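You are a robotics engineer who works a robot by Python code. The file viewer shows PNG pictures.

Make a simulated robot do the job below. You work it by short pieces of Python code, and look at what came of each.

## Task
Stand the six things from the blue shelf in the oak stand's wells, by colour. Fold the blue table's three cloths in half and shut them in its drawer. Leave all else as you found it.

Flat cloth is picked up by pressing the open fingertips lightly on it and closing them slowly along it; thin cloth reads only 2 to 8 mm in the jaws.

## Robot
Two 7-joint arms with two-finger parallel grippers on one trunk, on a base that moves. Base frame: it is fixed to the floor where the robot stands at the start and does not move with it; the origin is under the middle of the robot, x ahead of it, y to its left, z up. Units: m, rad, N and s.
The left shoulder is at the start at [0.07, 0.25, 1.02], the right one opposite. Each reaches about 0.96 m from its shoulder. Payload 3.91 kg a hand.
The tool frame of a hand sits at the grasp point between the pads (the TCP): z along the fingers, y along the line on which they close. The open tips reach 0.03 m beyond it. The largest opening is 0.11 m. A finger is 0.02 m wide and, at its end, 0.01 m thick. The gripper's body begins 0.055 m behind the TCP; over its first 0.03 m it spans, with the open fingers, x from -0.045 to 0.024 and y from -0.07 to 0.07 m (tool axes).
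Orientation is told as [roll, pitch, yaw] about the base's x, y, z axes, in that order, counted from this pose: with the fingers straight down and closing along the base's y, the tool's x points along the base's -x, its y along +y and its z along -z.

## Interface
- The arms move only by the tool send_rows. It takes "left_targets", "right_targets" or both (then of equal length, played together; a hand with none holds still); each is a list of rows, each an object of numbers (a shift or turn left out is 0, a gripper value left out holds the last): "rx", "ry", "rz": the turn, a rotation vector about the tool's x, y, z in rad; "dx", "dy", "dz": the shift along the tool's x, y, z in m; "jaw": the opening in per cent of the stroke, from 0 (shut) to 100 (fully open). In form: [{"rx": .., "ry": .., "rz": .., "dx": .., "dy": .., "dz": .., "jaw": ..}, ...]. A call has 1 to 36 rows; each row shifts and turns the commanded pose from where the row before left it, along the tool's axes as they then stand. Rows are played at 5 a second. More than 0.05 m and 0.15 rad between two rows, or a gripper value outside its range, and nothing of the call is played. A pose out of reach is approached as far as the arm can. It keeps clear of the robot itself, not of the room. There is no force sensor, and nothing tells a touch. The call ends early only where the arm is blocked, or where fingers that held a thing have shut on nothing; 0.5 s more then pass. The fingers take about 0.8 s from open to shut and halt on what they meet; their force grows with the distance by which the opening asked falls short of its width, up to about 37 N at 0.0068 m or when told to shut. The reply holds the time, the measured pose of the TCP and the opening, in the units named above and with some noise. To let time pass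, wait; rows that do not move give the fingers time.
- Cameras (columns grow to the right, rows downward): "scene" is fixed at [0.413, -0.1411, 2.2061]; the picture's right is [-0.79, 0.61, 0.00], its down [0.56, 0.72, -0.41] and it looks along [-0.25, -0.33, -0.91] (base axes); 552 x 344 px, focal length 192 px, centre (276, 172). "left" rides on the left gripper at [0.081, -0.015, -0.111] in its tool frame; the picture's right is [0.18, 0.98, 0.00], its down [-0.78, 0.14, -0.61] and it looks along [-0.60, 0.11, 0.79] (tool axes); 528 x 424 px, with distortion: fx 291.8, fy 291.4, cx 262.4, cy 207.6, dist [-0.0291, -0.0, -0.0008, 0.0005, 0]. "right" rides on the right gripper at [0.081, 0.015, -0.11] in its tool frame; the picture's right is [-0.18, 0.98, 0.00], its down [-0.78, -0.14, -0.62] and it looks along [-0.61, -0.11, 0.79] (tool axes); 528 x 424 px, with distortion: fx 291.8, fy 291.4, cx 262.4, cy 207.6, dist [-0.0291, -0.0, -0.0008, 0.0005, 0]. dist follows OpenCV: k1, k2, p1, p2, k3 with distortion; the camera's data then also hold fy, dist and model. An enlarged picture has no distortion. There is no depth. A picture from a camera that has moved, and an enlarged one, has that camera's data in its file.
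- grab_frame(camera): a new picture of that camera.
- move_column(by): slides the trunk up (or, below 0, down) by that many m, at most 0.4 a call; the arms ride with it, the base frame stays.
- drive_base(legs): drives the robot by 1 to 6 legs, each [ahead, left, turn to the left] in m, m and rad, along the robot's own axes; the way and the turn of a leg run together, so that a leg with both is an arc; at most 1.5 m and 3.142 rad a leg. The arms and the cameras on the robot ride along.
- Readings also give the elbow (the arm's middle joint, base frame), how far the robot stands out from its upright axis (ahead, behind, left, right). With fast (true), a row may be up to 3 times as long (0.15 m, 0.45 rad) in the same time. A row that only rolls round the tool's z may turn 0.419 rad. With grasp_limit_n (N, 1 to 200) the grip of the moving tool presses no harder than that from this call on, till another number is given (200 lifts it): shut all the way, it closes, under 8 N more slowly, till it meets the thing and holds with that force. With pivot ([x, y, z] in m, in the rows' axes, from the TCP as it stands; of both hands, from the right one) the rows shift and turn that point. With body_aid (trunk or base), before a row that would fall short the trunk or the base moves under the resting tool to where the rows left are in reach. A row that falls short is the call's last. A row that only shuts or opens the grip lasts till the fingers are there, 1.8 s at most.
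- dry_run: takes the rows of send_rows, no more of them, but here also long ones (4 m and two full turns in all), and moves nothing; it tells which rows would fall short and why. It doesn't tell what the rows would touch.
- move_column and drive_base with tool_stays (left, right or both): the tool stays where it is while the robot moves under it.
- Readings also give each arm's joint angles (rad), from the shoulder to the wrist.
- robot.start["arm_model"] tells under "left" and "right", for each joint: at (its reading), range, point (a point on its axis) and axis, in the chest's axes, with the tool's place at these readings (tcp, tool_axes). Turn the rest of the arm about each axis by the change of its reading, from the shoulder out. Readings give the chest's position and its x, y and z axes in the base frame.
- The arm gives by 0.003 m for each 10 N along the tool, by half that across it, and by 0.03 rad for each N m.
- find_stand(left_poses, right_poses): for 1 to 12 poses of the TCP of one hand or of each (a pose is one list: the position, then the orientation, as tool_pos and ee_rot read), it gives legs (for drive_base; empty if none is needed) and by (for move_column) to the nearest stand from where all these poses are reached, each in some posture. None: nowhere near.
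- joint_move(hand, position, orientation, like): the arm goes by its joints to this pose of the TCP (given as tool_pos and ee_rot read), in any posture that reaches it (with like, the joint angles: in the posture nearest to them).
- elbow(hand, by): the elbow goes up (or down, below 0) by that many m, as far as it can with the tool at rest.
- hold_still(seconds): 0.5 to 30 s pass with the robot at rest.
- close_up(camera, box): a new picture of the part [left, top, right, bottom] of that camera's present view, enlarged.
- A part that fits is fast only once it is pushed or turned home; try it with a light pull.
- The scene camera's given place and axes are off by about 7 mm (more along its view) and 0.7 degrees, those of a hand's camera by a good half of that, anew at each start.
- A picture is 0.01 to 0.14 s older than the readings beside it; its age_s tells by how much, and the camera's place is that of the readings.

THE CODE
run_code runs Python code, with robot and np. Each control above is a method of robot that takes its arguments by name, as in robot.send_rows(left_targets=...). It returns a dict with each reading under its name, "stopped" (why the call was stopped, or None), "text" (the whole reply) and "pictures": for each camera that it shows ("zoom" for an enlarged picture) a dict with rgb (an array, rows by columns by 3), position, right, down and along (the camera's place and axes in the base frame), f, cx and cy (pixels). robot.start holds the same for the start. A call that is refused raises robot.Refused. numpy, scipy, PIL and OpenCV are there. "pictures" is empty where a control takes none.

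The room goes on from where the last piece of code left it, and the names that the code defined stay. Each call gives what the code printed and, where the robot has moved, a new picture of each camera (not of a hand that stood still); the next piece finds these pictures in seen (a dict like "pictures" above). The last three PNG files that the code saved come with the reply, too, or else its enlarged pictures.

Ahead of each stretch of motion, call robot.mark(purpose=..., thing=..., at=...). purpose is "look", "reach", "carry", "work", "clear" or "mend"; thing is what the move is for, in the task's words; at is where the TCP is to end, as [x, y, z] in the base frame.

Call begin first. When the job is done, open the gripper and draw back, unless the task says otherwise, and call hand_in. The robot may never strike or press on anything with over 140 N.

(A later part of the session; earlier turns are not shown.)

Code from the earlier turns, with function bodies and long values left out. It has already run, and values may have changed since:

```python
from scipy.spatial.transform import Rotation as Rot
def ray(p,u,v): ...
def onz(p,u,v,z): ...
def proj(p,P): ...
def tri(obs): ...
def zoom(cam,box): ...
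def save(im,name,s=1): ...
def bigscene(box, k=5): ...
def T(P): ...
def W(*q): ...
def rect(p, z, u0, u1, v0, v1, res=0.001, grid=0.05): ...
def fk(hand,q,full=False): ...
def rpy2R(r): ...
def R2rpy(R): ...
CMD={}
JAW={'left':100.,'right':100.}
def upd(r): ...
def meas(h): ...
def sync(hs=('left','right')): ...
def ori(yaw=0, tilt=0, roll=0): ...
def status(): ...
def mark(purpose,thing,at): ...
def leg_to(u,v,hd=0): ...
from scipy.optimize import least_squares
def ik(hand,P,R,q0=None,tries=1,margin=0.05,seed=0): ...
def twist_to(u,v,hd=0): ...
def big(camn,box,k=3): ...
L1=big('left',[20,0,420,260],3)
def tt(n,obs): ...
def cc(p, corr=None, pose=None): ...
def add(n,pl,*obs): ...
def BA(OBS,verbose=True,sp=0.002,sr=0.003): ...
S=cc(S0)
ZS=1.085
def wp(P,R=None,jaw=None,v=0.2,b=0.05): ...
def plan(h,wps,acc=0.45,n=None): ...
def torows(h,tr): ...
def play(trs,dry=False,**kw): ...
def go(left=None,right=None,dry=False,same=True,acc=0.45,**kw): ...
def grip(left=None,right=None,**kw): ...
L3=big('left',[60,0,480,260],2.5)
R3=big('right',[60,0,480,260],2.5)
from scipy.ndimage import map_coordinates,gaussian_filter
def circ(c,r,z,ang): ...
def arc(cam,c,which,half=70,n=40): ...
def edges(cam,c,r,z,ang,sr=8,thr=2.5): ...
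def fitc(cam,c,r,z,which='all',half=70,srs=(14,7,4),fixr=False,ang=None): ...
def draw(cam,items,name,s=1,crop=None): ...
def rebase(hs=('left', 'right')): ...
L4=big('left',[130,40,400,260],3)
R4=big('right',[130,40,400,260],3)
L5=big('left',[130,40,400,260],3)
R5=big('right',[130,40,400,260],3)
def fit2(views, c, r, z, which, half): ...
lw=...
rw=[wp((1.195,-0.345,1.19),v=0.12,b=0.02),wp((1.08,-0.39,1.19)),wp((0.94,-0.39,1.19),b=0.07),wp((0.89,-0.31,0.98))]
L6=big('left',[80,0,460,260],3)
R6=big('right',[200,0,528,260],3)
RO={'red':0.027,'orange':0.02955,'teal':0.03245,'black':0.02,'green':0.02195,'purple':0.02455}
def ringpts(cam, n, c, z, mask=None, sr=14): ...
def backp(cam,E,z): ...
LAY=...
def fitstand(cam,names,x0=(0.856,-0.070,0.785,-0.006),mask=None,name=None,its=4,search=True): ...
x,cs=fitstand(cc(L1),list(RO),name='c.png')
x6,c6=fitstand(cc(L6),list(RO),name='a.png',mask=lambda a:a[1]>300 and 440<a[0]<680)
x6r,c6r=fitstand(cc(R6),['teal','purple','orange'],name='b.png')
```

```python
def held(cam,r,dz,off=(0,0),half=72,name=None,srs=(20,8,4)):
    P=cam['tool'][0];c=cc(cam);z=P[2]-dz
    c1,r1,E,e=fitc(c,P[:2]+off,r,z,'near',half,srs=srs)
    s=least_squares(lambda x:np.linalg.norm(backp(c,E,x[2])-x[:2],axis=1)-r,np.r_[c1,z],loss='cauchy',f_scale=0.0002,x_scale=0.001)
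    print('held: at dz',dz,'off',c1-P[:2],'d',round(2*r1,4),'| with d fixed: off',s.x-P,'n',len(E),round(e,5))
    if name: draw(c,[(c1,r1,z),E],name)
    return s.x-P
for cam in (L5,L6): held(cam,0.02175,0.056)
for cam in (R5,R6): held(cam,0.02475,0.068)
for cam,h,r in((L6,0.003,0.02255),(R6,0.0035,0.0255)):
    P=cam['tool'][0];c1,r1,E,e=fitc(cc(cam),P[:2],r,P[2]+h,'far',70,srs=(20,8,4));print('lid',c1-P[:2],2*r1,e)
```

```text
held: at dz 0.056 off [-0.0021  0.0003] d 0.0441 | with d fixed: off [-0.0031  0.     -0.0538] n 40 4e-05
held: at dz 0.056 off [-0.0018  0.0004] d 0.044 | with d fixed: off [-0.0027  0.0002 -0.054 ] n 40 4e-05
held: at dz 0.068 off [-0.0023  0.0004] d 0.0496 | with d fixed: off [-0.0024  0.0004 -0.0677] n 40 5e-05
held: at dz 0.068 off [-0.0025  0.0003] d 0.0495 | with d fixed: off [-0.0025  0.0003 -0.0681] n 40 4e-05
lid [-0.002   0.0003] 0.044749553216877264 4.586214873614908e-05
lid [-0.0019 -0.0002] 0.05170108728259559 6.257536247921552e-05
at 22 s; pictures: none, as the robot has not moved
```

```python
rebase(['left'])
mark('carry','orange thing',[0.9369,-0.0714,0.822])
go([wp((0.9369,-0.0714,0.90),b=0.03),wp((0.9369,-0.0714,0.851),v=0.1)]);status()
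L7=big('left',[40,0,500,260],3)
P=L7['tool'][0]
x7,c7=fitstand(cc(L7),['teal','orange','red'],x0=x6,name='a.png',mask=lambda a:a[1]>330 and 500<a[0]<900)
print('well rel',c7['orange']-P[:2],x7[2]-P[2]);held(L7,0.022,0.056,name='b.png',srs=(5,3))
```

```text
left P [ 0.9365 -0.0712  0.8515] rpy [ 0.2 -0.1 -0.2] w 0.044 elb [0.891 0.276 1.165] q [ 1.2   0.66 -1.87  2.03  1.05 -1.26  1.5 ] err [-0.0004  0.0002  0.0005]
right P [ 0.8902 -0.3104  0.98  ] rpy [ 0.   0.  -0.1] w 0.0498 elb [ 0.909 -0.679  1.21 ] q [ 1.34  0.64 -1.72  2.3   1.24 -1.48  1.68] err [ 0.0002 -0.0004  0.    ]
base [ 0.5169 -0.2066] -0.0029 chest z 1.2883 t 23.2 stopped None
stand [ 0.8592 -0.0699  0.7879 -0.0077] med 6e-05 {'teal': 72, 'orange': 23, 'red': 72}
well rel [-0.0007  0.0007] -0.0635588947476472
held: at dz 0.056 off [-0.0016  0.0005] d 0.0442 | with d fixed: off [-0.002   0.0004 -0.0551] n 40 3e-05
at 23 s; pictures: scene, left, a.png, b.png
```

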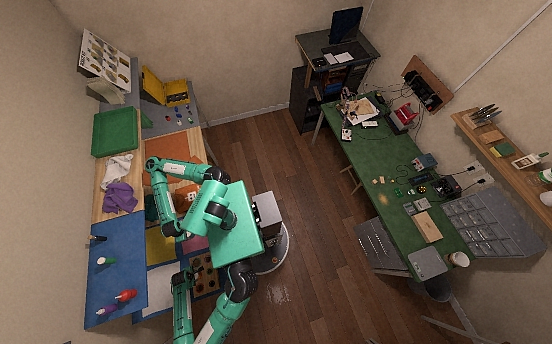

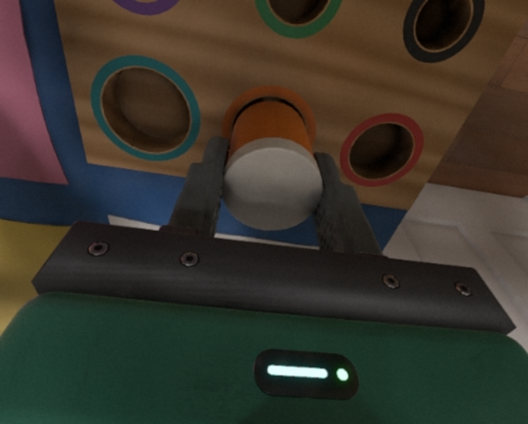

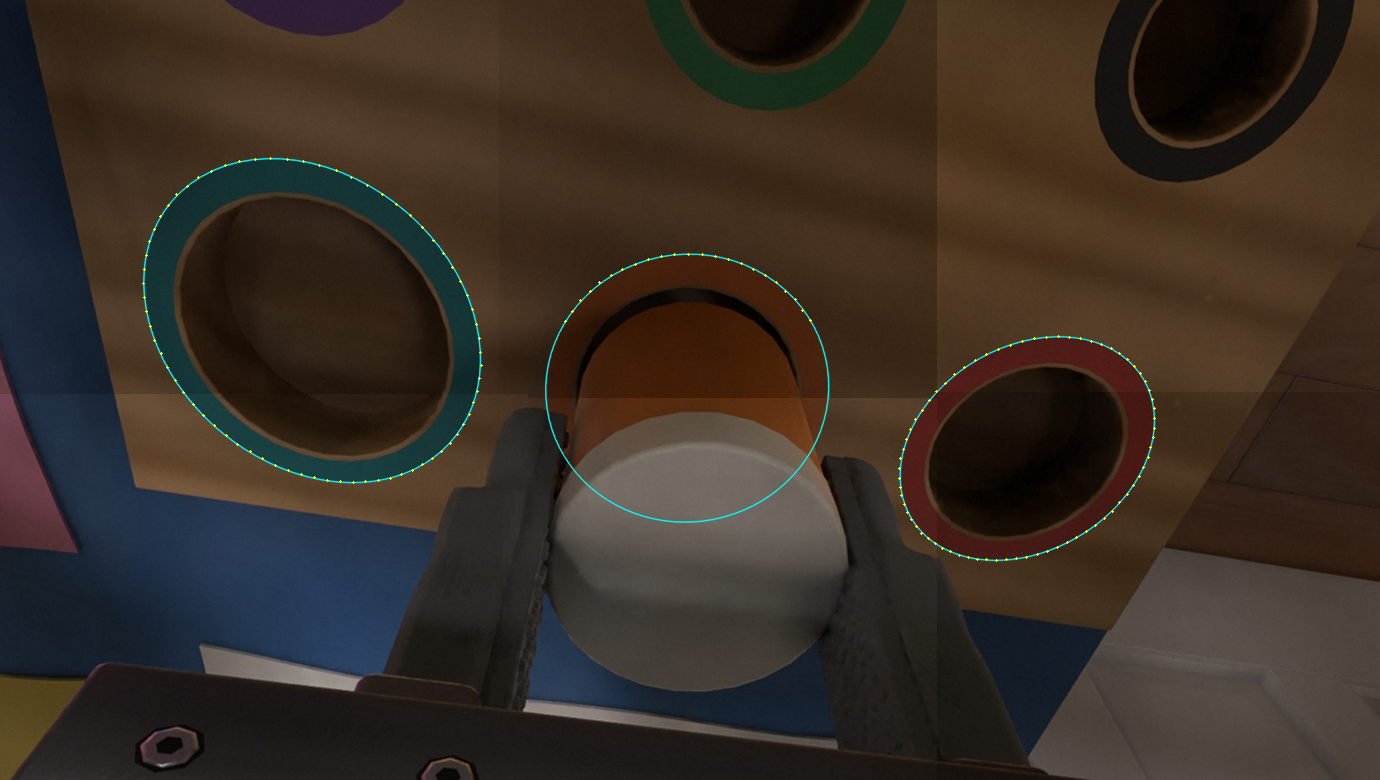

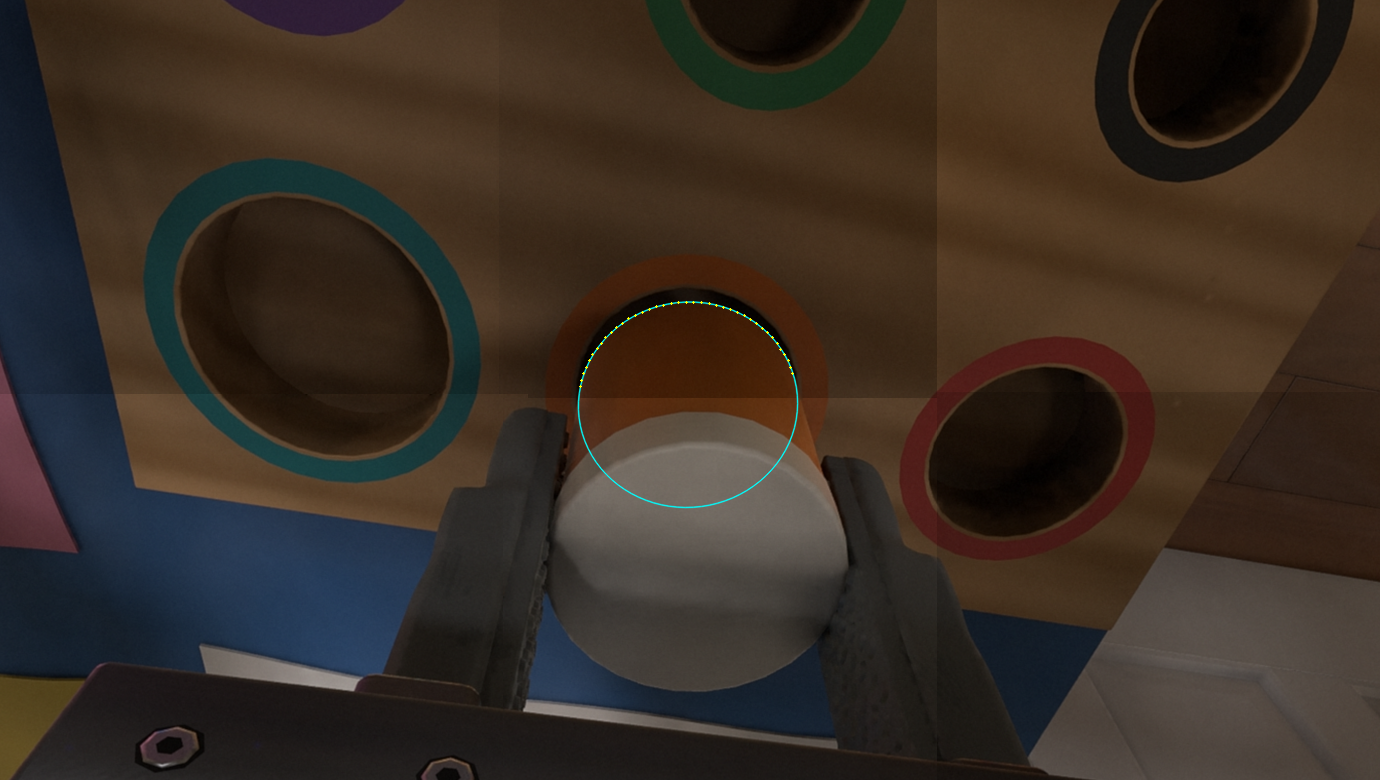

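```python
cam=cc(L7)
ch,rh,E,e=fitc(cam,c7['teal'],0.0262,x7[2],'near',80,srs=(4,3));print('hole',2*rh,ch-c7['teal'])
E=np.array([(228,280),(245,330),(290,385),(340,410),(390,410)],float)
s=least_squares(lambda z:np.linalg.norm(backp(cam,E,z[0])-c7['teal'],axis=1)-0.0262,[0.76]);print('depth',x7[2]-s.x[0],s.fun)
P=CMD['left'][0]
go([wp(P+[0.0007,0.0002,-0.004],v=0.04,b=0.002),wp(P+[0.0007,0.0002,-0.028],v=0.035)]);status()
L8=big('left',[130,40,400,260],3);save(L8,'a.png')
```

```text
hole 0.05213968132521306 [-0.0001  0.0001]
depth 0.023034634586046154 [-0.0005 -0.0005  0.0004  0.0006 -0.0002]
left P [ 0.9375 -0.072   0.8236] rpy [ 0.2 -0.1 -0.2] w 0.044 elb [0.888 0.27  1.15 ] q [ 1.16  0.64 -1.88  1.98  1.01 -1.23  1.49] err [-0.0001 -0.0008  0.0006]
right P [ 0.8902 -0.3105  0.9799] rpy [ 0.   0.1 -0.1] w 0.0498 elb [ 0.909 -0.679  1.21 ] q [ 1.34  0.64 -1.72  2.3   1.24 -1.48  1.68] err [ 0.0002 -0.0005 -0.0001]
base [ 0.5169 -0.2066] -0.0029 chest z 1.2883 t 24.7 stopped None
at 25 s; pictures: scene, left, a.png
```

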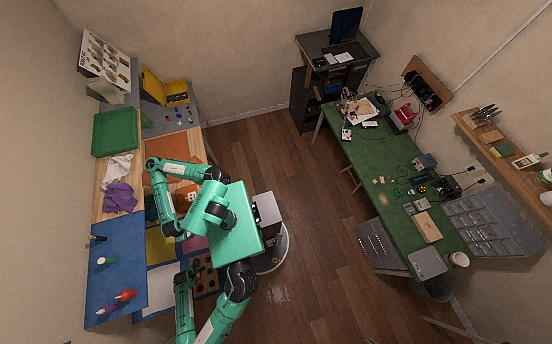

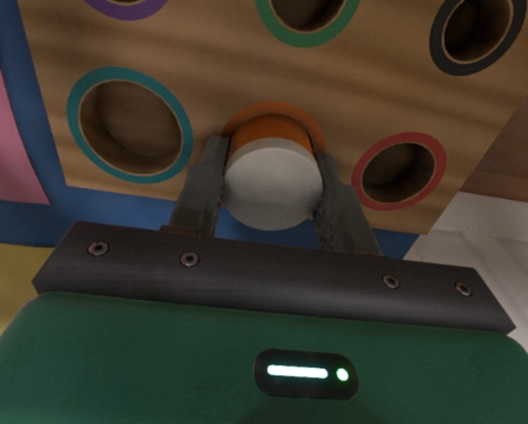

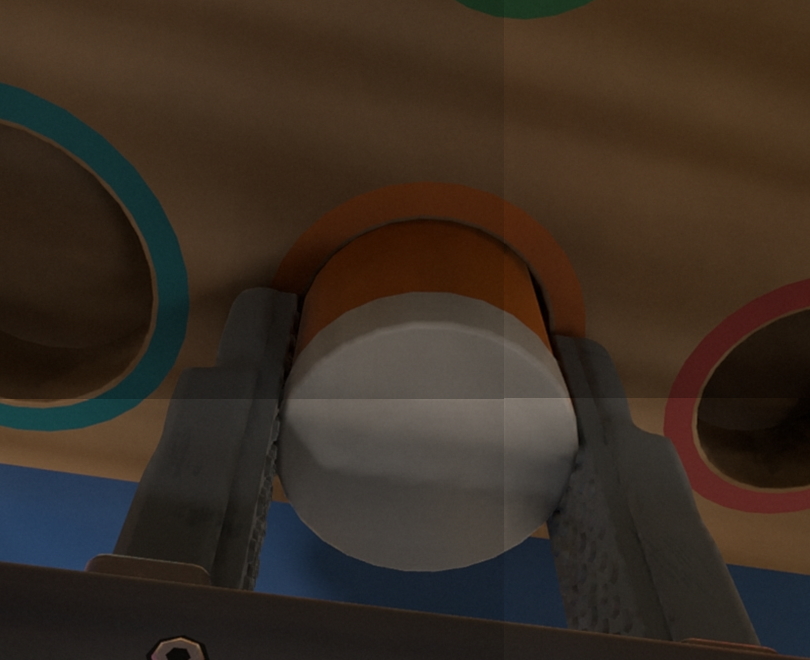

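```python
def segd(a0,a1,b0,b1):
    t=np.linspace(0,1,12)[:,None];A=a0+(a1-a0)*t;B=b0+(b1-b0)*t
    return np.linalg.norm(A[:,None]-B[None],axis=2).min()
def hold(h,n): return [(CMD[h][0],CMD[h][1],JAW[h])]*n
def gap(trs):
    N=max(len(t) for t in trs.values());g=[]
    for i in range(N):
        s=[]
        for h in('left','right'):
            p,R,_=trs[h][min(i,len(trs[h])-1)] if h in trs else (*CMD[h],0)
            s+=[p+R[:,2]*0.03,p-R[:,2]*0.22]
        g.append(segd(*s))
    return np.round(g,2)
P=CMD['left'][0]
go([wp(P+[0.0003,0.0003,-0.002],v=0.02)])
mark('clear','orange thing',P+[0,0,0.05])
grip(left=53)
P=CMD['left'][0]
tl=plan('left',[wp(P+[0,0,0.07],v=0.15,b=0.02),wp((0.97,-0.04,1.26),b=0.08,v=0.23),wp((1.115,-0.0775,1.275),jaw=70)])
tr=hold('right',6)+plan('right',[wp((0.9299,-0.1484,0.93),b=0.04),wp((0.9299,-0.1484,0.862),v=0.1)])
print(gap({'left':tl,'right':tr}));play({'left':tl,'right':tr},dry=True);status()
```

```text
[0.24 0.24 0.24 0.25 0.25 0.26 0.25 0.23 0.2  0.17 0.14 0.14 0.16 0.19 0.23 0.25 0.26]
17 rows; dry: every row is in reach
left P [ 0.9378 -0.0708  0.8212] rpy [-0.3  0.1 -0.1] w 0.058 elb [0.887 0.271 1.149] q [ 1.15  0.65 -1.88  1.97  1.01 -1.22  1.48] err [-0.0001  0.0001  0.0002]
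right P [ 0.8902 -0.3104  0.9799] rpy [ 0.   0.1 -0.1] w 0.0498 elb [ 0.909 -0.679  1.21 ] q [ 1.34  0.64 -1.72  2.3   1.24 -1.48  1.68] err [ 0.0002 -0.0004 -0.0001]
base [ 0.5169 -0.2066] -0.0029 chest z 1.2883 t 25.8 stopped None
at 26 s; pictures: scene, left
```

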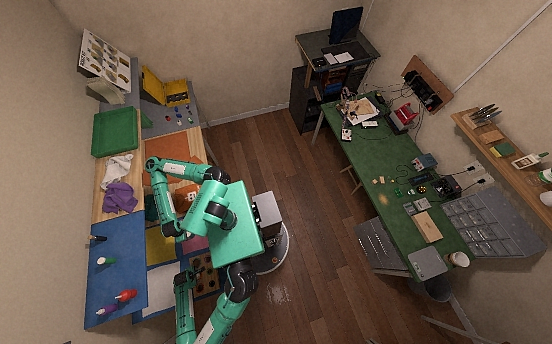

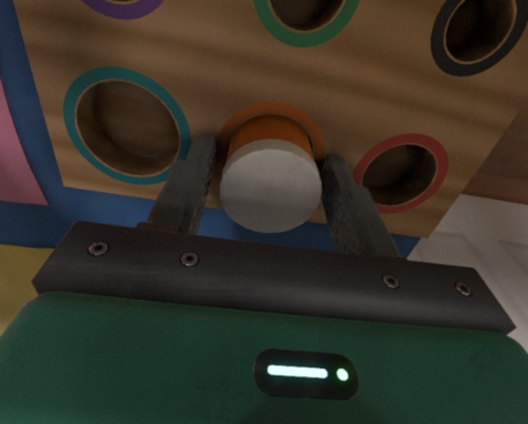

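```python
tr=hold('right',9)+plan('right',[wp((0.9299,-0.1484,0.93),b=0.04),wp((0.9299,-0.1484,0.862),v=0.1)])
print(gap({'left':tl,'right':tr}))
mark('carry','teal thing',[0.9299,-0.1484,0.832])
play({'left':tl,'right':tr});status()
R7=big('right',[60,0,500,260],3);L9=big('left',[130,0,430,260],3);save(L9,'c.png')
P=R7['tool'][0]
x7r,c7r=fitstand(cc(R7),['teal','purple','green'],x0=x6r,name='a.png',mask=lambda a:a[1]>330)
print('well rel',c7r['teal']-P[:2],x7r[2]-P[2]);held(R7,0.02475,0.068,off=(-0.0025,0.0003),name='b.png',srs=(5,3))
```

```text
[0.24 0.24 0.24 0.25 0.25 0.26 0.26 0.26 0.27 0.26 0.24 0.21 0.19 0.18 0.2  0.22 0.24 0.25 0.26]
left P [ 1.1136 -0.0765  1.2761] rpy [-0.3 -0.1 -0.1] w 0.0759 elb [0.929 0.236 1.379] q [ 1.82  0.54 -1.46  1.61  1.8  -1.8   1.1 ] err [-0.0014  0.001   0.0011]
right P [ 0.9308 -0.1494  0.8616] rpy [ 0.  -0.1  0.1] w 0.0498 elb [ 0.951 -0.511  1.132] q [ 1.18  0.19 -1.8   1.79  1.11 -1.38  1.69] err [ 0.0009 -0.001  -0.0004]
base [ 0.5169 -0.2066] -0.0029 chest z 1.288 t 30.8 stopped None
stand [ 0.8515 -0.0733  0.7848  0.0001] med 9e-05 {'teal': 29, 'purple': 29, 'green': 0}
well rel [-0.0027  0.0006] -0.07682443827809349
held: at dz 0.068 off [-0.0021  0.    ] d 0.0498 | with d fixed: off [-0.0026  0.0001 -0.067 ] n 40 5e-05
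at 31 s; pictures: scene, right, left, c.png, a.png, b.png
```

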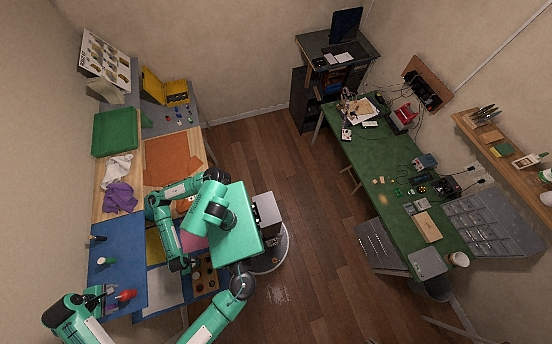

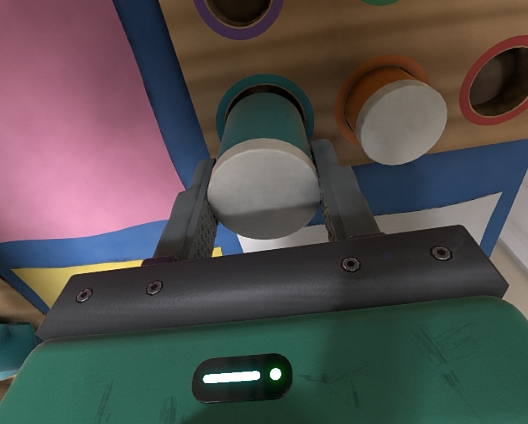

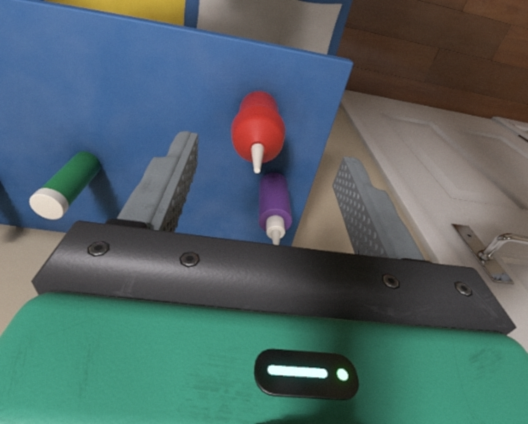

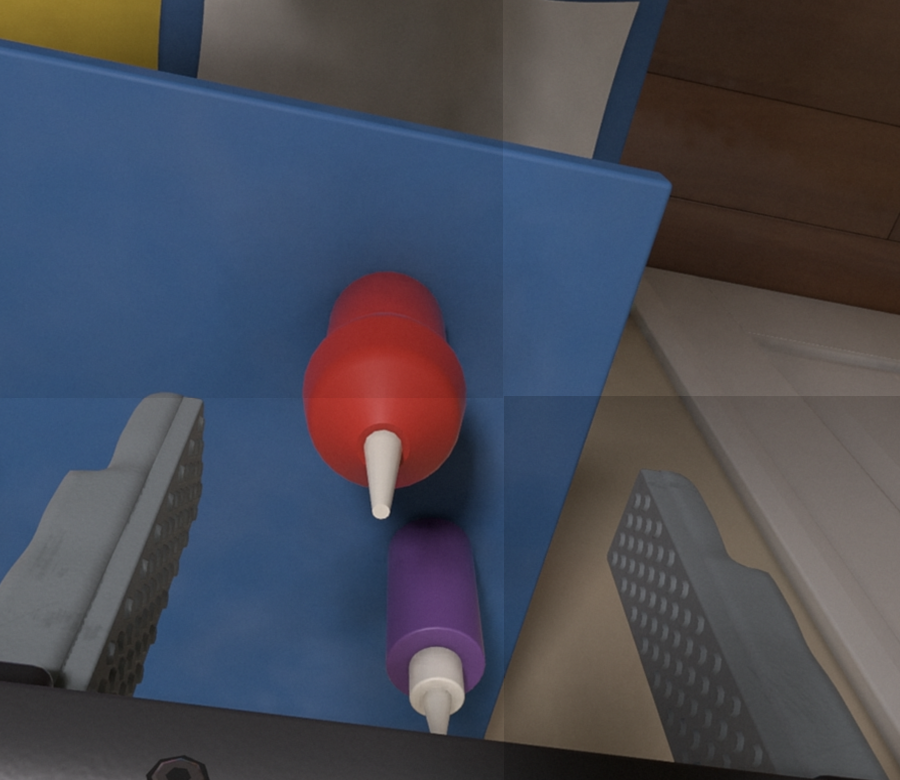

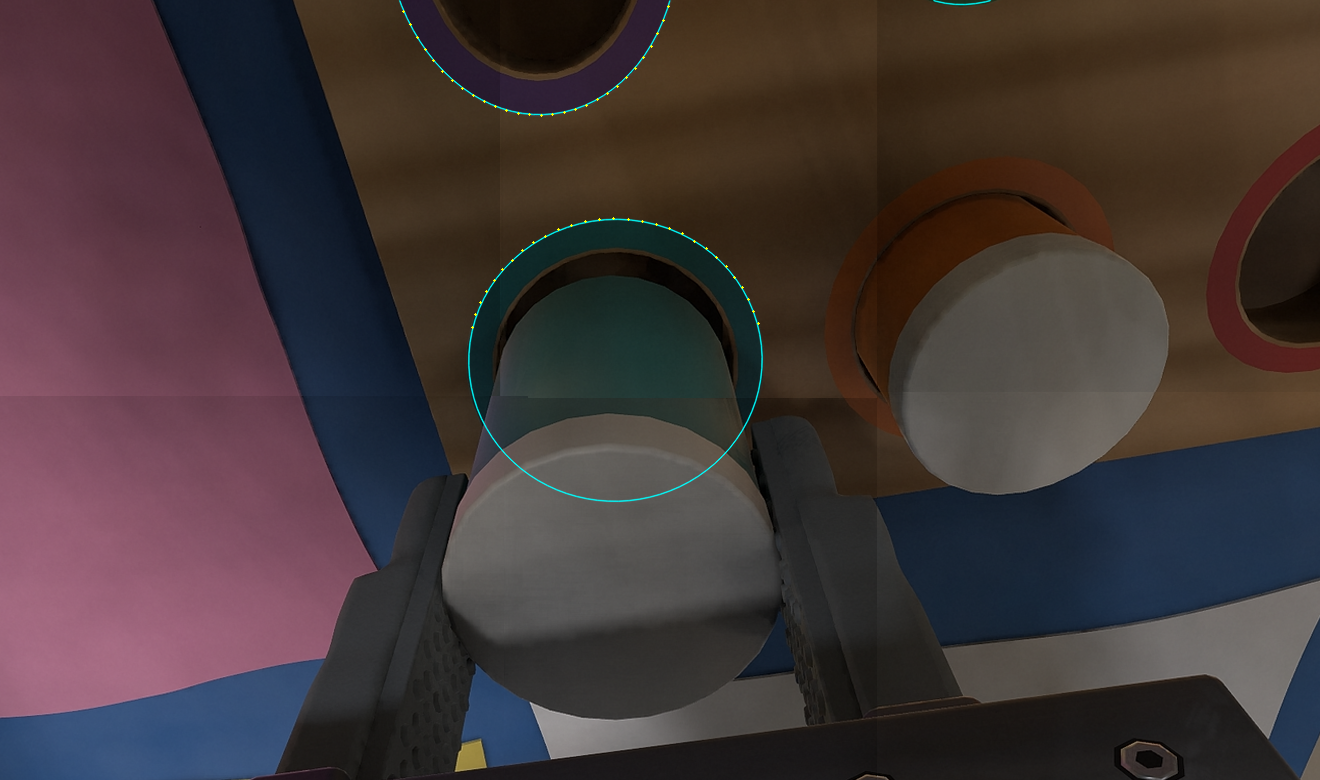

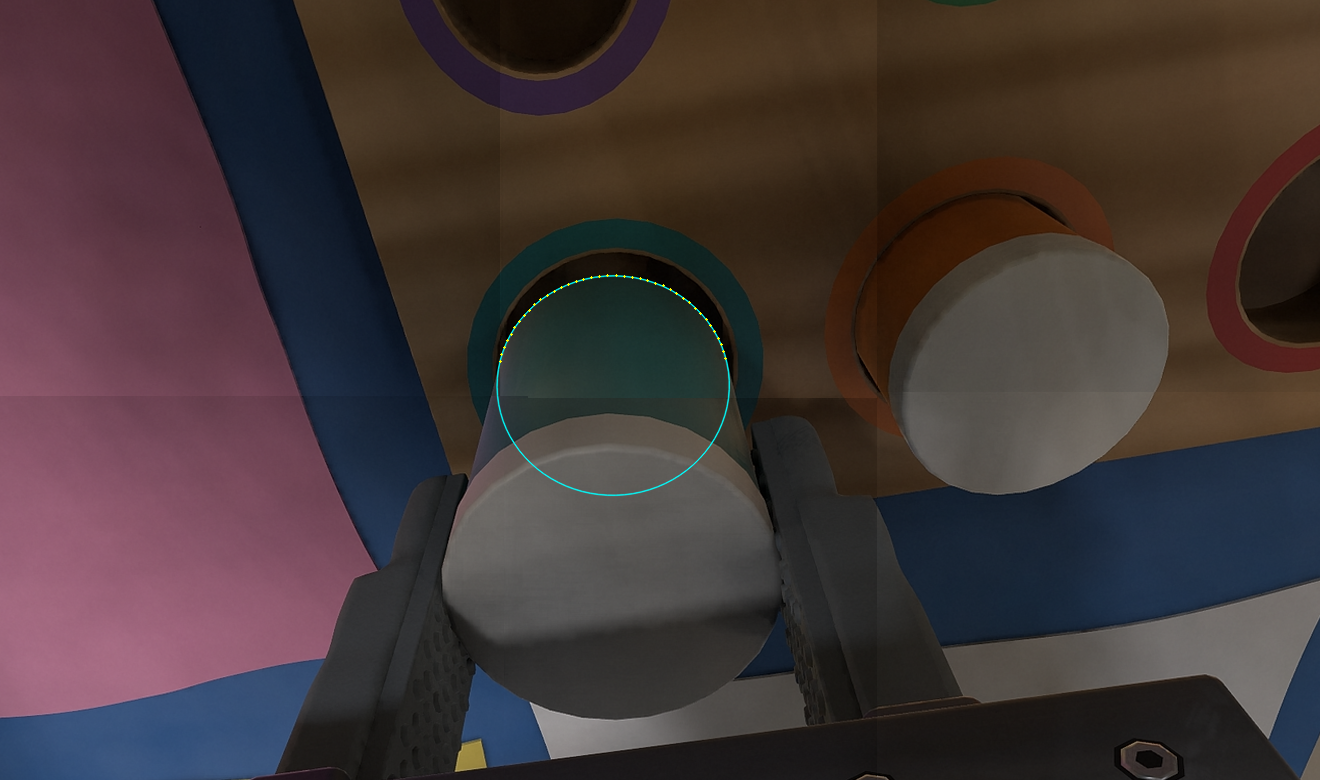

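```python
cam=cc(L9)
for z in (1.085,1.088,1.091):
    c,r,E,e=fitc(cam,(1.142,-0.0775),0.0192,z,'near',60);print(z,c,2*r)
print(tt('nozzle',[(cam,381,512),(S,272,617)]),tt('neck',[(cam,383,445),(S,303,609)]),tt('shFL',[(cam,671,186),(S,459,673)]))
def height_on_axis(cam,u,v,c):
    o,d=ray(cam,u,v);o=T(o);d=T(d);t=(np.array(c)-o[:2])@d[:2]/(d[:2]@d[:2]);return o+t*d
c,r,E,e=fitc(cam,(1.142,-0.0775),0.0192,1.088,'near',60)
for q in [(381,512),(383,445),(385,400)]: print(height_on_axis(cam,*q,c))
cp,rp,E,e=fitc(cam,(1.229,-0.046),0.017,1.088+0.07,'near',60,srs=(20,8,4));print('purple shoulder',cp,2*rp)
print(tt('purple tip',[(cc(L3),855,329),(S,158,709)]))
draw(cam,[(c,r,1.088),(c,0.0232,1.088+0.068),(c,0.0185,1.088+0.043),(cp,rp,1.158)],'a.png')
```

```text
1.085 [ 1.1443 -0.0795] 0.03984723709762353
1.088 [ 1.1432 -0.0796] 0.03940647389974941
1.091 [ 1.1422 -0.0798] 0.03902947015955129
nozzle [ 1.1569 -0.0781  1.1828] [0.0012, 0.0012]
neck [ 1.1508 -0.0786  1.1581] [0.0001, 0.0001]
shFL [1.0842 0.0017 1.082 ] [0.0001, 0.0001]
[ 1.1569 -0.0781  1.1828] [ 1.1508 -0.0786  1.1581] [1.0842 0.0017 1.082 ]
[ 1.1432 -0.0794  1.2081]
[ 1.1432 -0.0795  1.1736]
[ 1.1432 -0.0794  1.1448]
purple shoulder [ 1.2296 -0.0474] 0.03388163204973031
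purple tip [ 1.2305 -0.0443  1.1873] [0.0011, 0.0011]
[ 1.2305 -0.0443  1.1873]
at 31 s; pictures: a.png
```

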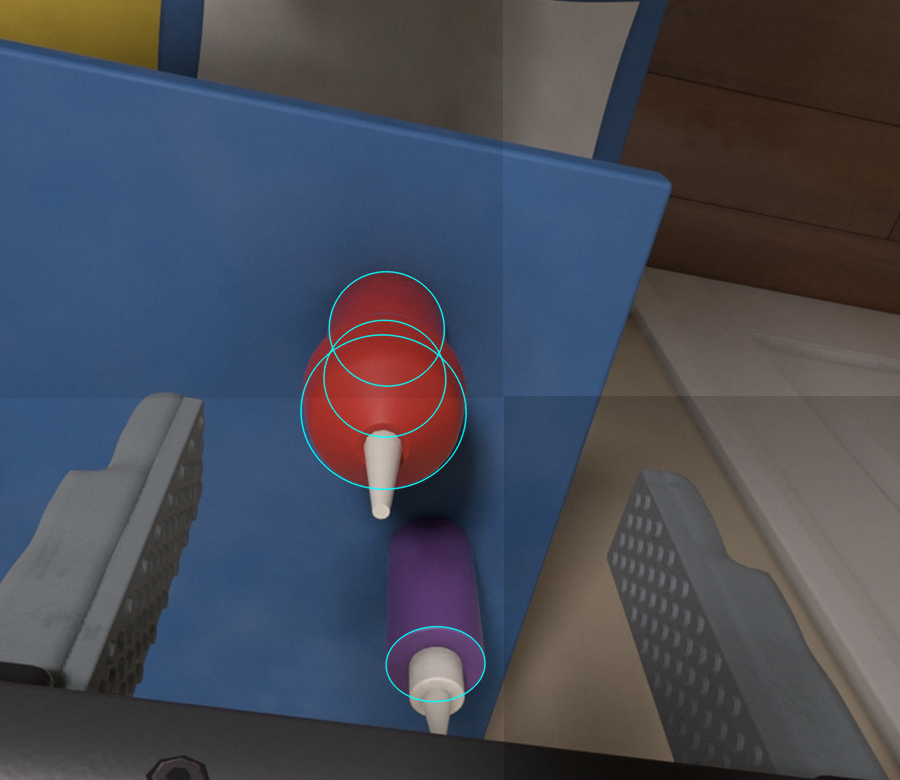

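```python
rebase(['left'])
P=CMD['right'][0]
mark('carry','teal thing',P+[0,0,-0.031])
go([wp((1.1425,-0.0796,1.235),b=0.025),wp((1.1425,-0.0796,1.162),v=0.1)],
   [wp(P+[-0.0004,0.0006,-0.004],v=0.04,b=0.002),wp(P+[-0.0004,0.0006,-0.031],v=0.035)]);status()
L10=big('left',[130,40,400,260],3);R8=big('right',[130,40,400,260],3);save(R8,'b.png')
held(L10,0.0192,0.074,name='a.png',half=50)
```

```text
left P [ 1.1419 -0.0799  1.1619] rpy [-0.2 -0.1 -0.1] w 0.0759 elb [0.939 0.232 1.325] q [ 1.68  0.54 -1.55  1.59  1.66 -1.64  1.06] err [-0.0006 -0.0003 -0.0001]
right P [ 0.9301 -0.1483  0.8349] rpy [-0.2 -0.1  0.1] w 0.0498 elb [ 0.945 -0.507  1.117] q [ 1.14  0.18 -1.82  1.74  1.08 -1.35  1.67] err [ 0.0006 -0.0005  0.0039]
base [ 0.5169 -0.2066] -0.0029 chest z 1.2874 t 32.5 stopped None
held: at dz 0.074 off [0.0033 0.001 ] d 0.0399 | with d fixed: off [ 0.0005  0.0004 -0.0673] n 40 3e-05
at 33 s; pictures: scene, right, left, b.png, a.png
```

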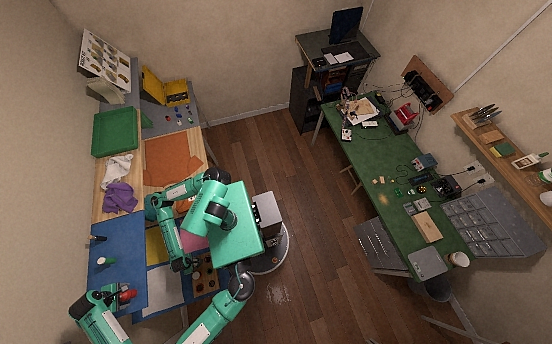

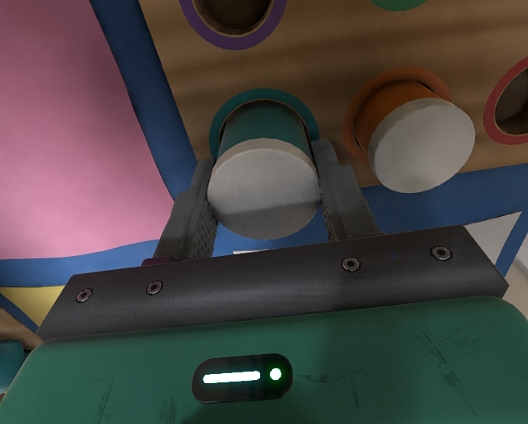

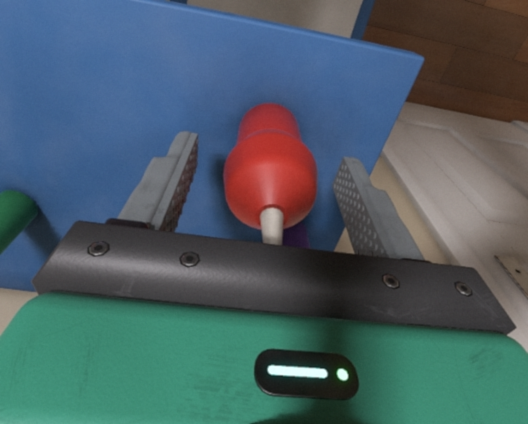

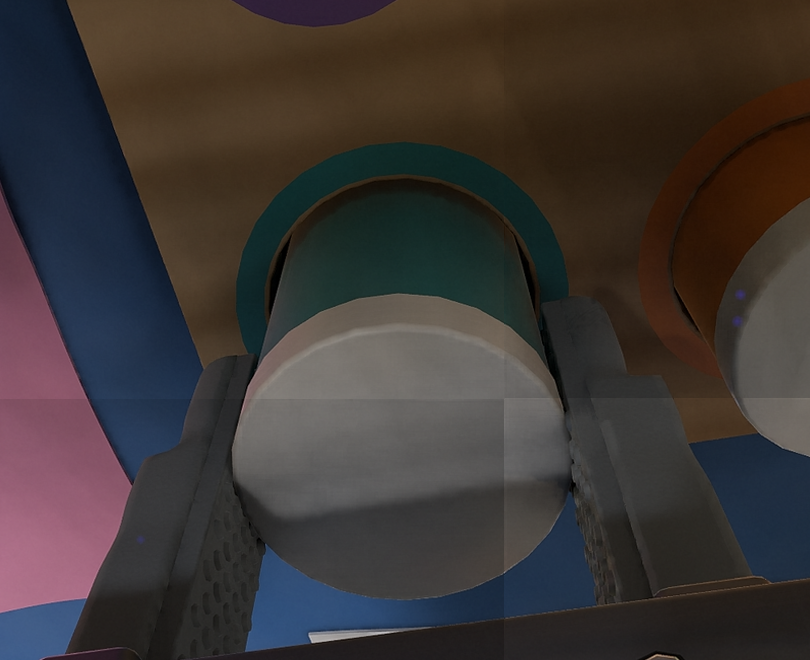

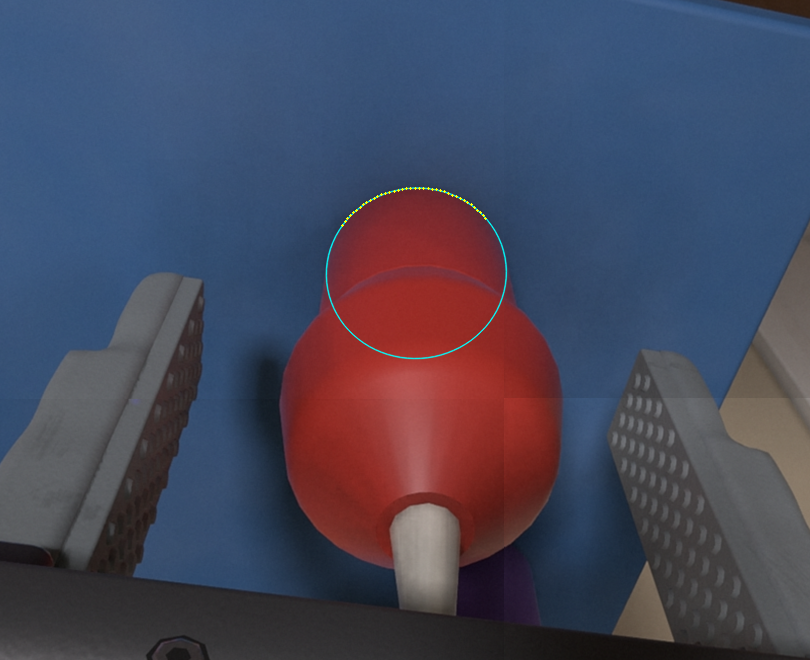

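```python
mark('clear','teal thing',CMD['right'][0]+[0,0,0.004])
P,R=CMD['right']
play({'right':[(P+[0,0,0.003],R,JAW['right'])]})
grip(0,55,grasp_limit_n=15);status()
L11=big('left',[130,40,400,260],3)
held(L11,0.0192,0.071,name='a.png',half=50)
print('red base',fit2([cc(L9),cc(L10)],(1.143,-0.0795),0.0195,1.09,'near',55))
```

```text
left P [ 1.1427 -0.0798  1.1623] rpy [-0.3 -0.1 -0.2] w 0.04 elb [0.939 0.233 1.325] q [ 1.67  0.54 -1.54  1.59  1.66 -1.64  1.06] err [ 0.0002 -0.0002  0.0003]
right P [ 0.9301 -0.1488  0.8334] rpy [-0.1  0.1  0.2] w 0.0608 elb [ 0.945 -0.508  1.116] q [ 1.14  0.18 -1.82  1.74  1.08 -1.35  1.67] err [ 0.0006 -0.001  -0.0006]
base [ 0.5169 -0.2066] -0.0029 chest z 1.2873 t 35.3 stopped None
held: at dz 0.071 off [-0.0033  0.0007] d 0.0307 | with d fixed: off [ 0.0152  0.0049 -0.1168] n 40 4e-05
red base (np.float64(1.0932218242918568), np.float64(0.03875608684855623), array([[ 1.1414, -0.0798],
       [ 1.143 , -0.0794]]))
at 35 s; pictures: scene, right, left, a.png
```

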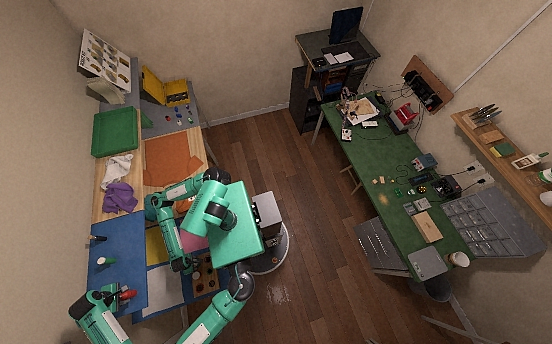

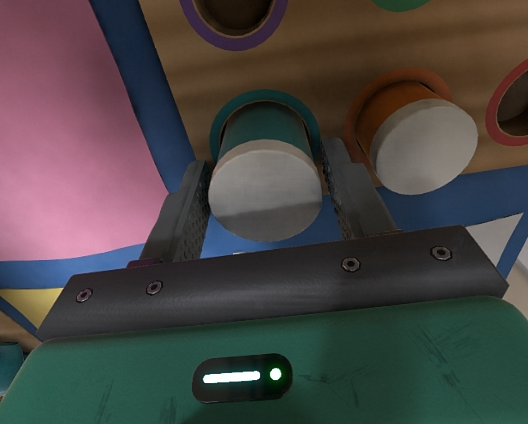

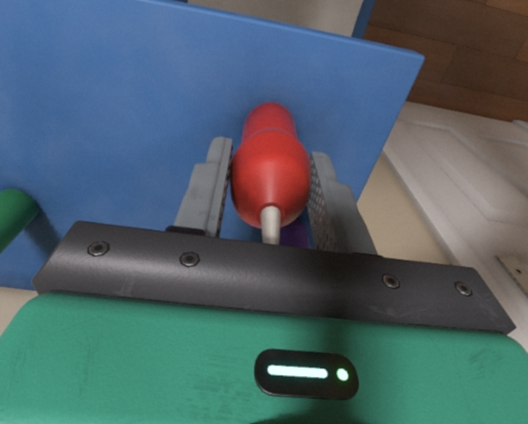

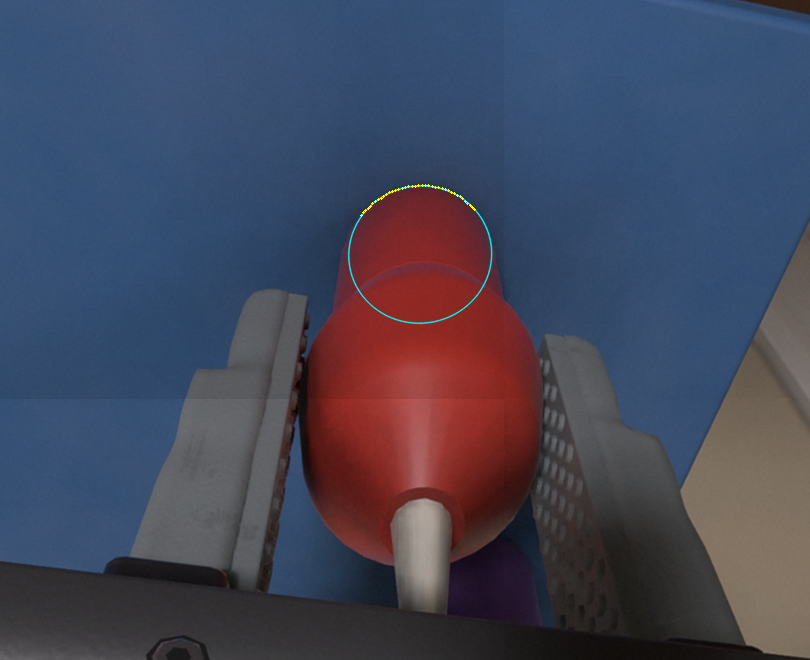

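```python
P=CMD['left'][0];Q=CMD['right'][0]
tl=plan('left',[wp(P+[0,0,0.03],v=0.12,b=0.02),wp((0.96,-0.01,1.19),b=0.08),wp((0.9356,0.0045,0.93),b=0.03),wp((0.9356,0.0045,0.866),v=0.1)])
tr=plan('right',[wp(Q+[0,0,0.06],v=0.15,b=0.02),wp((0.97,-0.30,1.25),b=0.08,v=0.23),wp((1.205,-0.268,1.255),v=0.23)])
tl=hold('left',2)+tl
print(gap({'left':tl,'right':tr}))
mark('carry','red thing',[0.9356,0.0045,0.838])
play({'left':tl,'right':tr},grasp_limit_n=7);status()
L12=big('left',[60,0,440,260],3);R9=big('right',[60,0,430,260],3);save(R9,'c.png')
P=L12['tool'][0]
x12,c12=fitstand(cc(L12),['red','black','green'],x0=x7,name='a.png',mask=lambda a:a[1]>330)
print('well rel',c12['red']-P[:2],x12[2]-P[2]);held(L12,0.0192,0.070,name='b.png',half=50,srs=(8,4,3))
```

```text
[0.23 0.23 0.22 0.22 0.21 0.2  0.2  0.22 0.24 0.26 0.28 0.29 0.3  0.32 0.34 0.37 0.39 0.4  0.4  0.41]
left P [0.936  0.0028 0.865 ] rpy [-0.2  0.  -0.2] w 0.0378 elb [0.84  0.338 1.184] q [ 1.19  0.87 -1.83  2.1   1.06 -1.25  1.35] err [ 0.0004 -0.0017 -0.001 ]
right P [ 1.2059 -0.268   1.2551] rpy [-0.2  0.  -0.3] w 0.0608 elb [ 0.97  -0.546  1.363] q [ 1.76  0.28 -1.45  1.19  1.67 -1.8   0.94] err [0.0009 0.     0.0001]
base [ 0.5169 -0.2066] -0.0029 chest z 1.2887 t 39.8 stopped None
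stand [ 0.8598 -0.0702  0.7866 -0.0069] med 6e-05 {'red': 25, 'black': 29, 'green': 8}
well rel [0.0009 0.0019] -0.07835937065548304
held: at dz 0.07 off [ 0.0002 -0.0011] d 0.0386 | with d fixed: off [-0.0005 -0.0013 -0.0681] n 23 0.00016
at 40 s; pictures: scene, right, left, c.png, a.png, b.png
```

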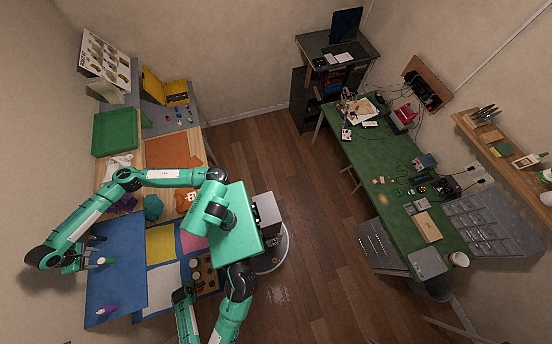

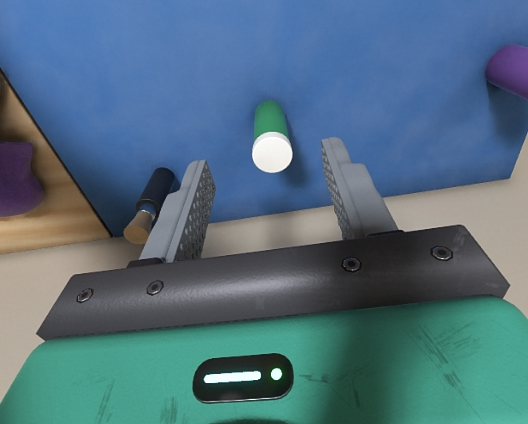

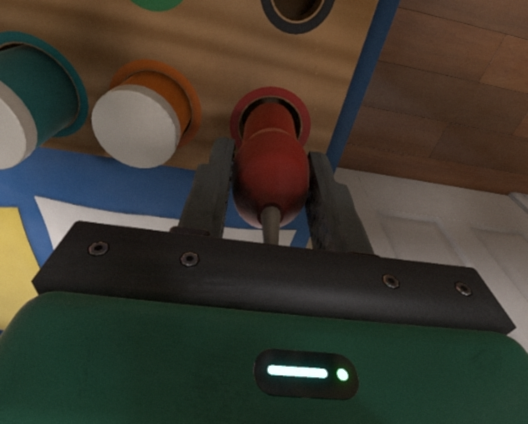

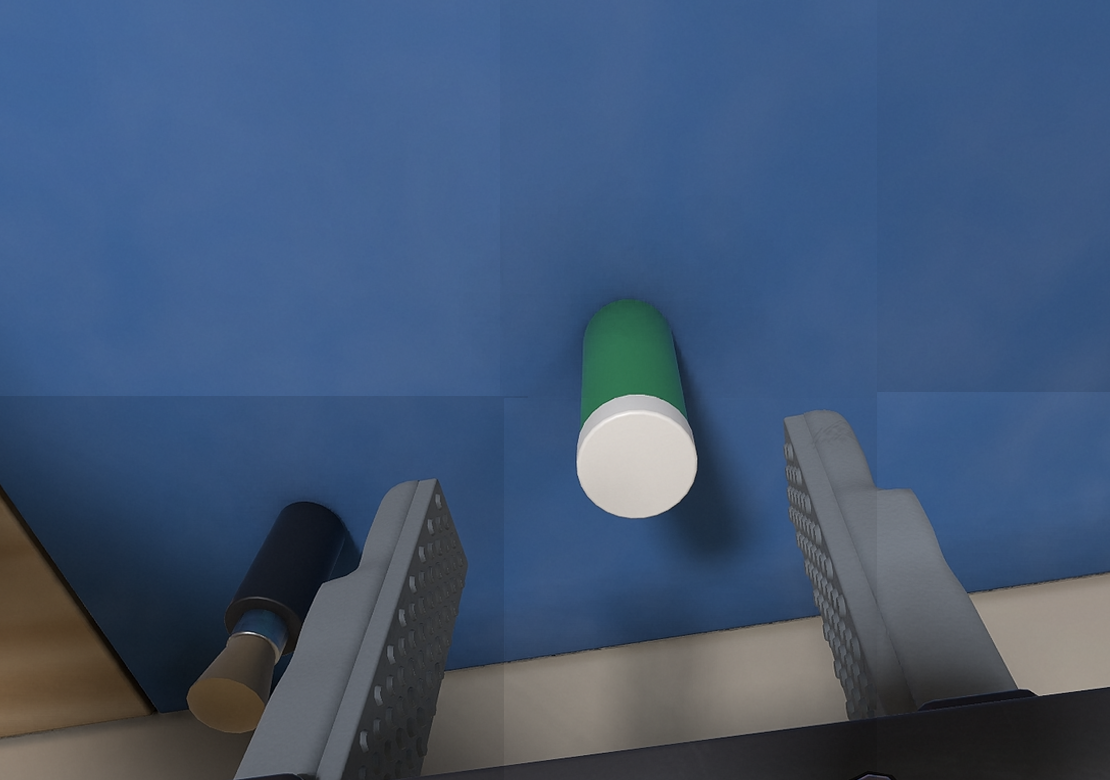

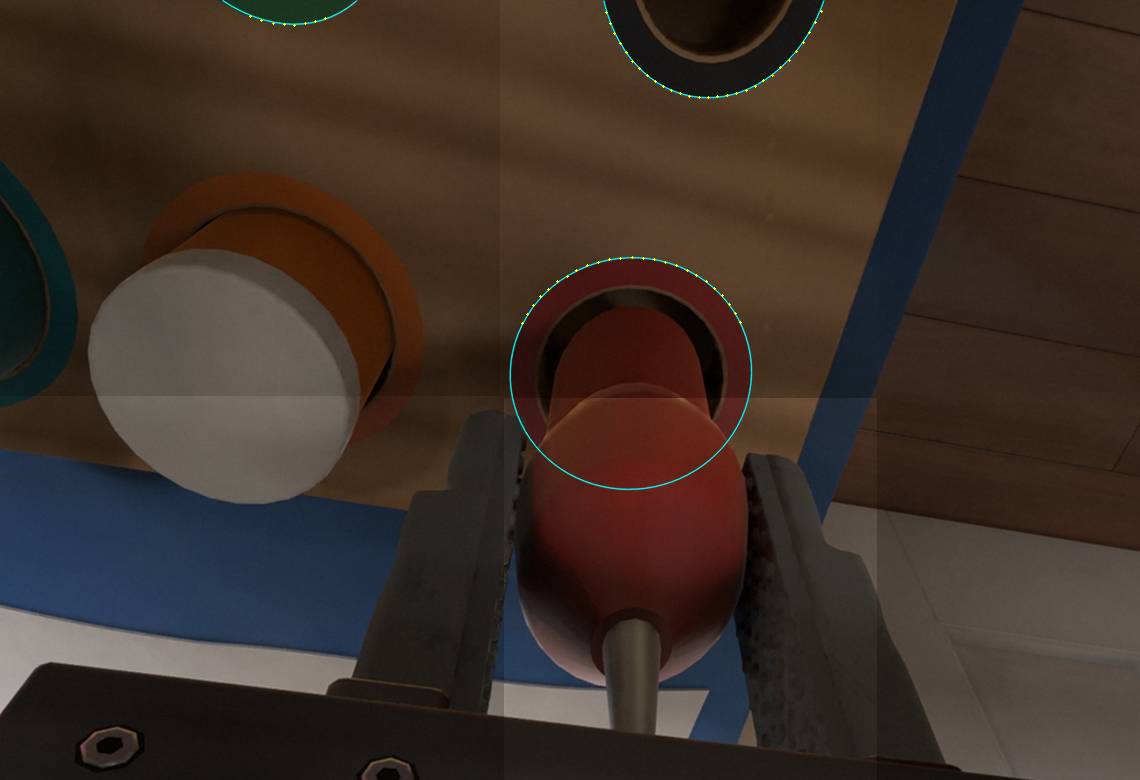

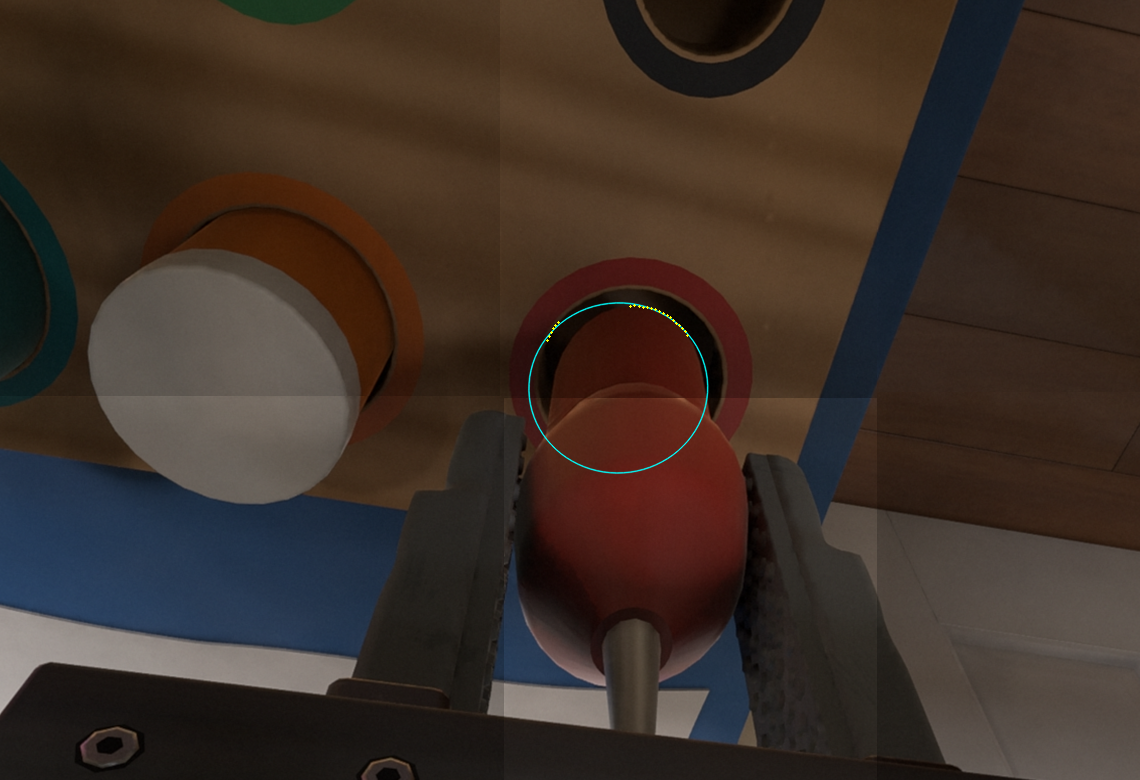

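```python
cam=cc(R9)
cg,rg,E,e=fitc(cam,(1.231,-0.268),0.014,1.087,'near',65);print('green',cg,2*rg,e)
for h in(0.08,0.083,0.086):
    c2,r2,E,e=fitc(cam,cg,0.0145,1.087+h,'far',100,srs=(20,8,4));print(h,c2,2*r2,e)
assert np.linalg.norm(cg-[1.231,-0.268])<0.004
rebase(['right'])
P=CMD['left'][0]
go([wp(P+[0.0002,0.001,-0.004],v=0.04,b=0.002),wp(P+[0.0002,0.001,-0.027],v=0.035)],
   [wp((*cg,1.22),b=0.025),wp((*cg,1.16),v=0.1,jaw=48)]);status()
L13=big('left',[130,40,400,260],3);R10=big('right',[130,40,400,260],3);save(L13,'b.png')
held(R10,0.0138,0.073,name='a.png',half=60)
print(fit2([cc(R9),cc(R10)],cg,0.014,1.087,'near',65))
```

```text
green [ 1.2316 -0.2684] 0.028942402281872462 5.0107538790796456e-05
0.08 [ 1.2323 -0.2675] 0.030312887727208068 8.047919654296035e-06
0.083 [ 1.2306 -0.2673] 0.02985737624538081 6.597800516376824e-06
0.086 [ 1.229  -0.2671] 0.029381910020859017 5.629383519487052e-06
left P [0.9359 0.0043 0.8381] rpy [-0.1 -0.1 -0.3] w 0.0378 elb [0.841 0.334 1.173] q [ 1.17  0.85 -1.86  2.06  1.02 -1.2   1.35] err [ 0.0001 -0.0012 -0.0009]
right P [ 1.2312 -0.2691  1.1602] rpy [ 0.  -0.3 -0.2] w 0.0518 elb [ 0.976 -0.543  1.317] q [ 1.64  0.27 -1.51  1.16  1.6  -1.66  0.89] err [-0.0004 -0.0006  0.0002]
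base [ 0.5169 -0.2066] -0.0029 chest z 1.2876 t 41.5 stopped None
held: at dz 0.073 off [-0.0013  0.0021] d 0.0289 | with d fixed: off [-0.0047  0.0026 -0.0652] n 40 1e-05
(np.float64(1.0917385525704528), np.float64(0.028360372187648395), array([[ 1.2297, -0.2682],
       [ 1.2281, -0.2667]]))
at 42 s; pictures: scene, right, left, b.png, a.png
```

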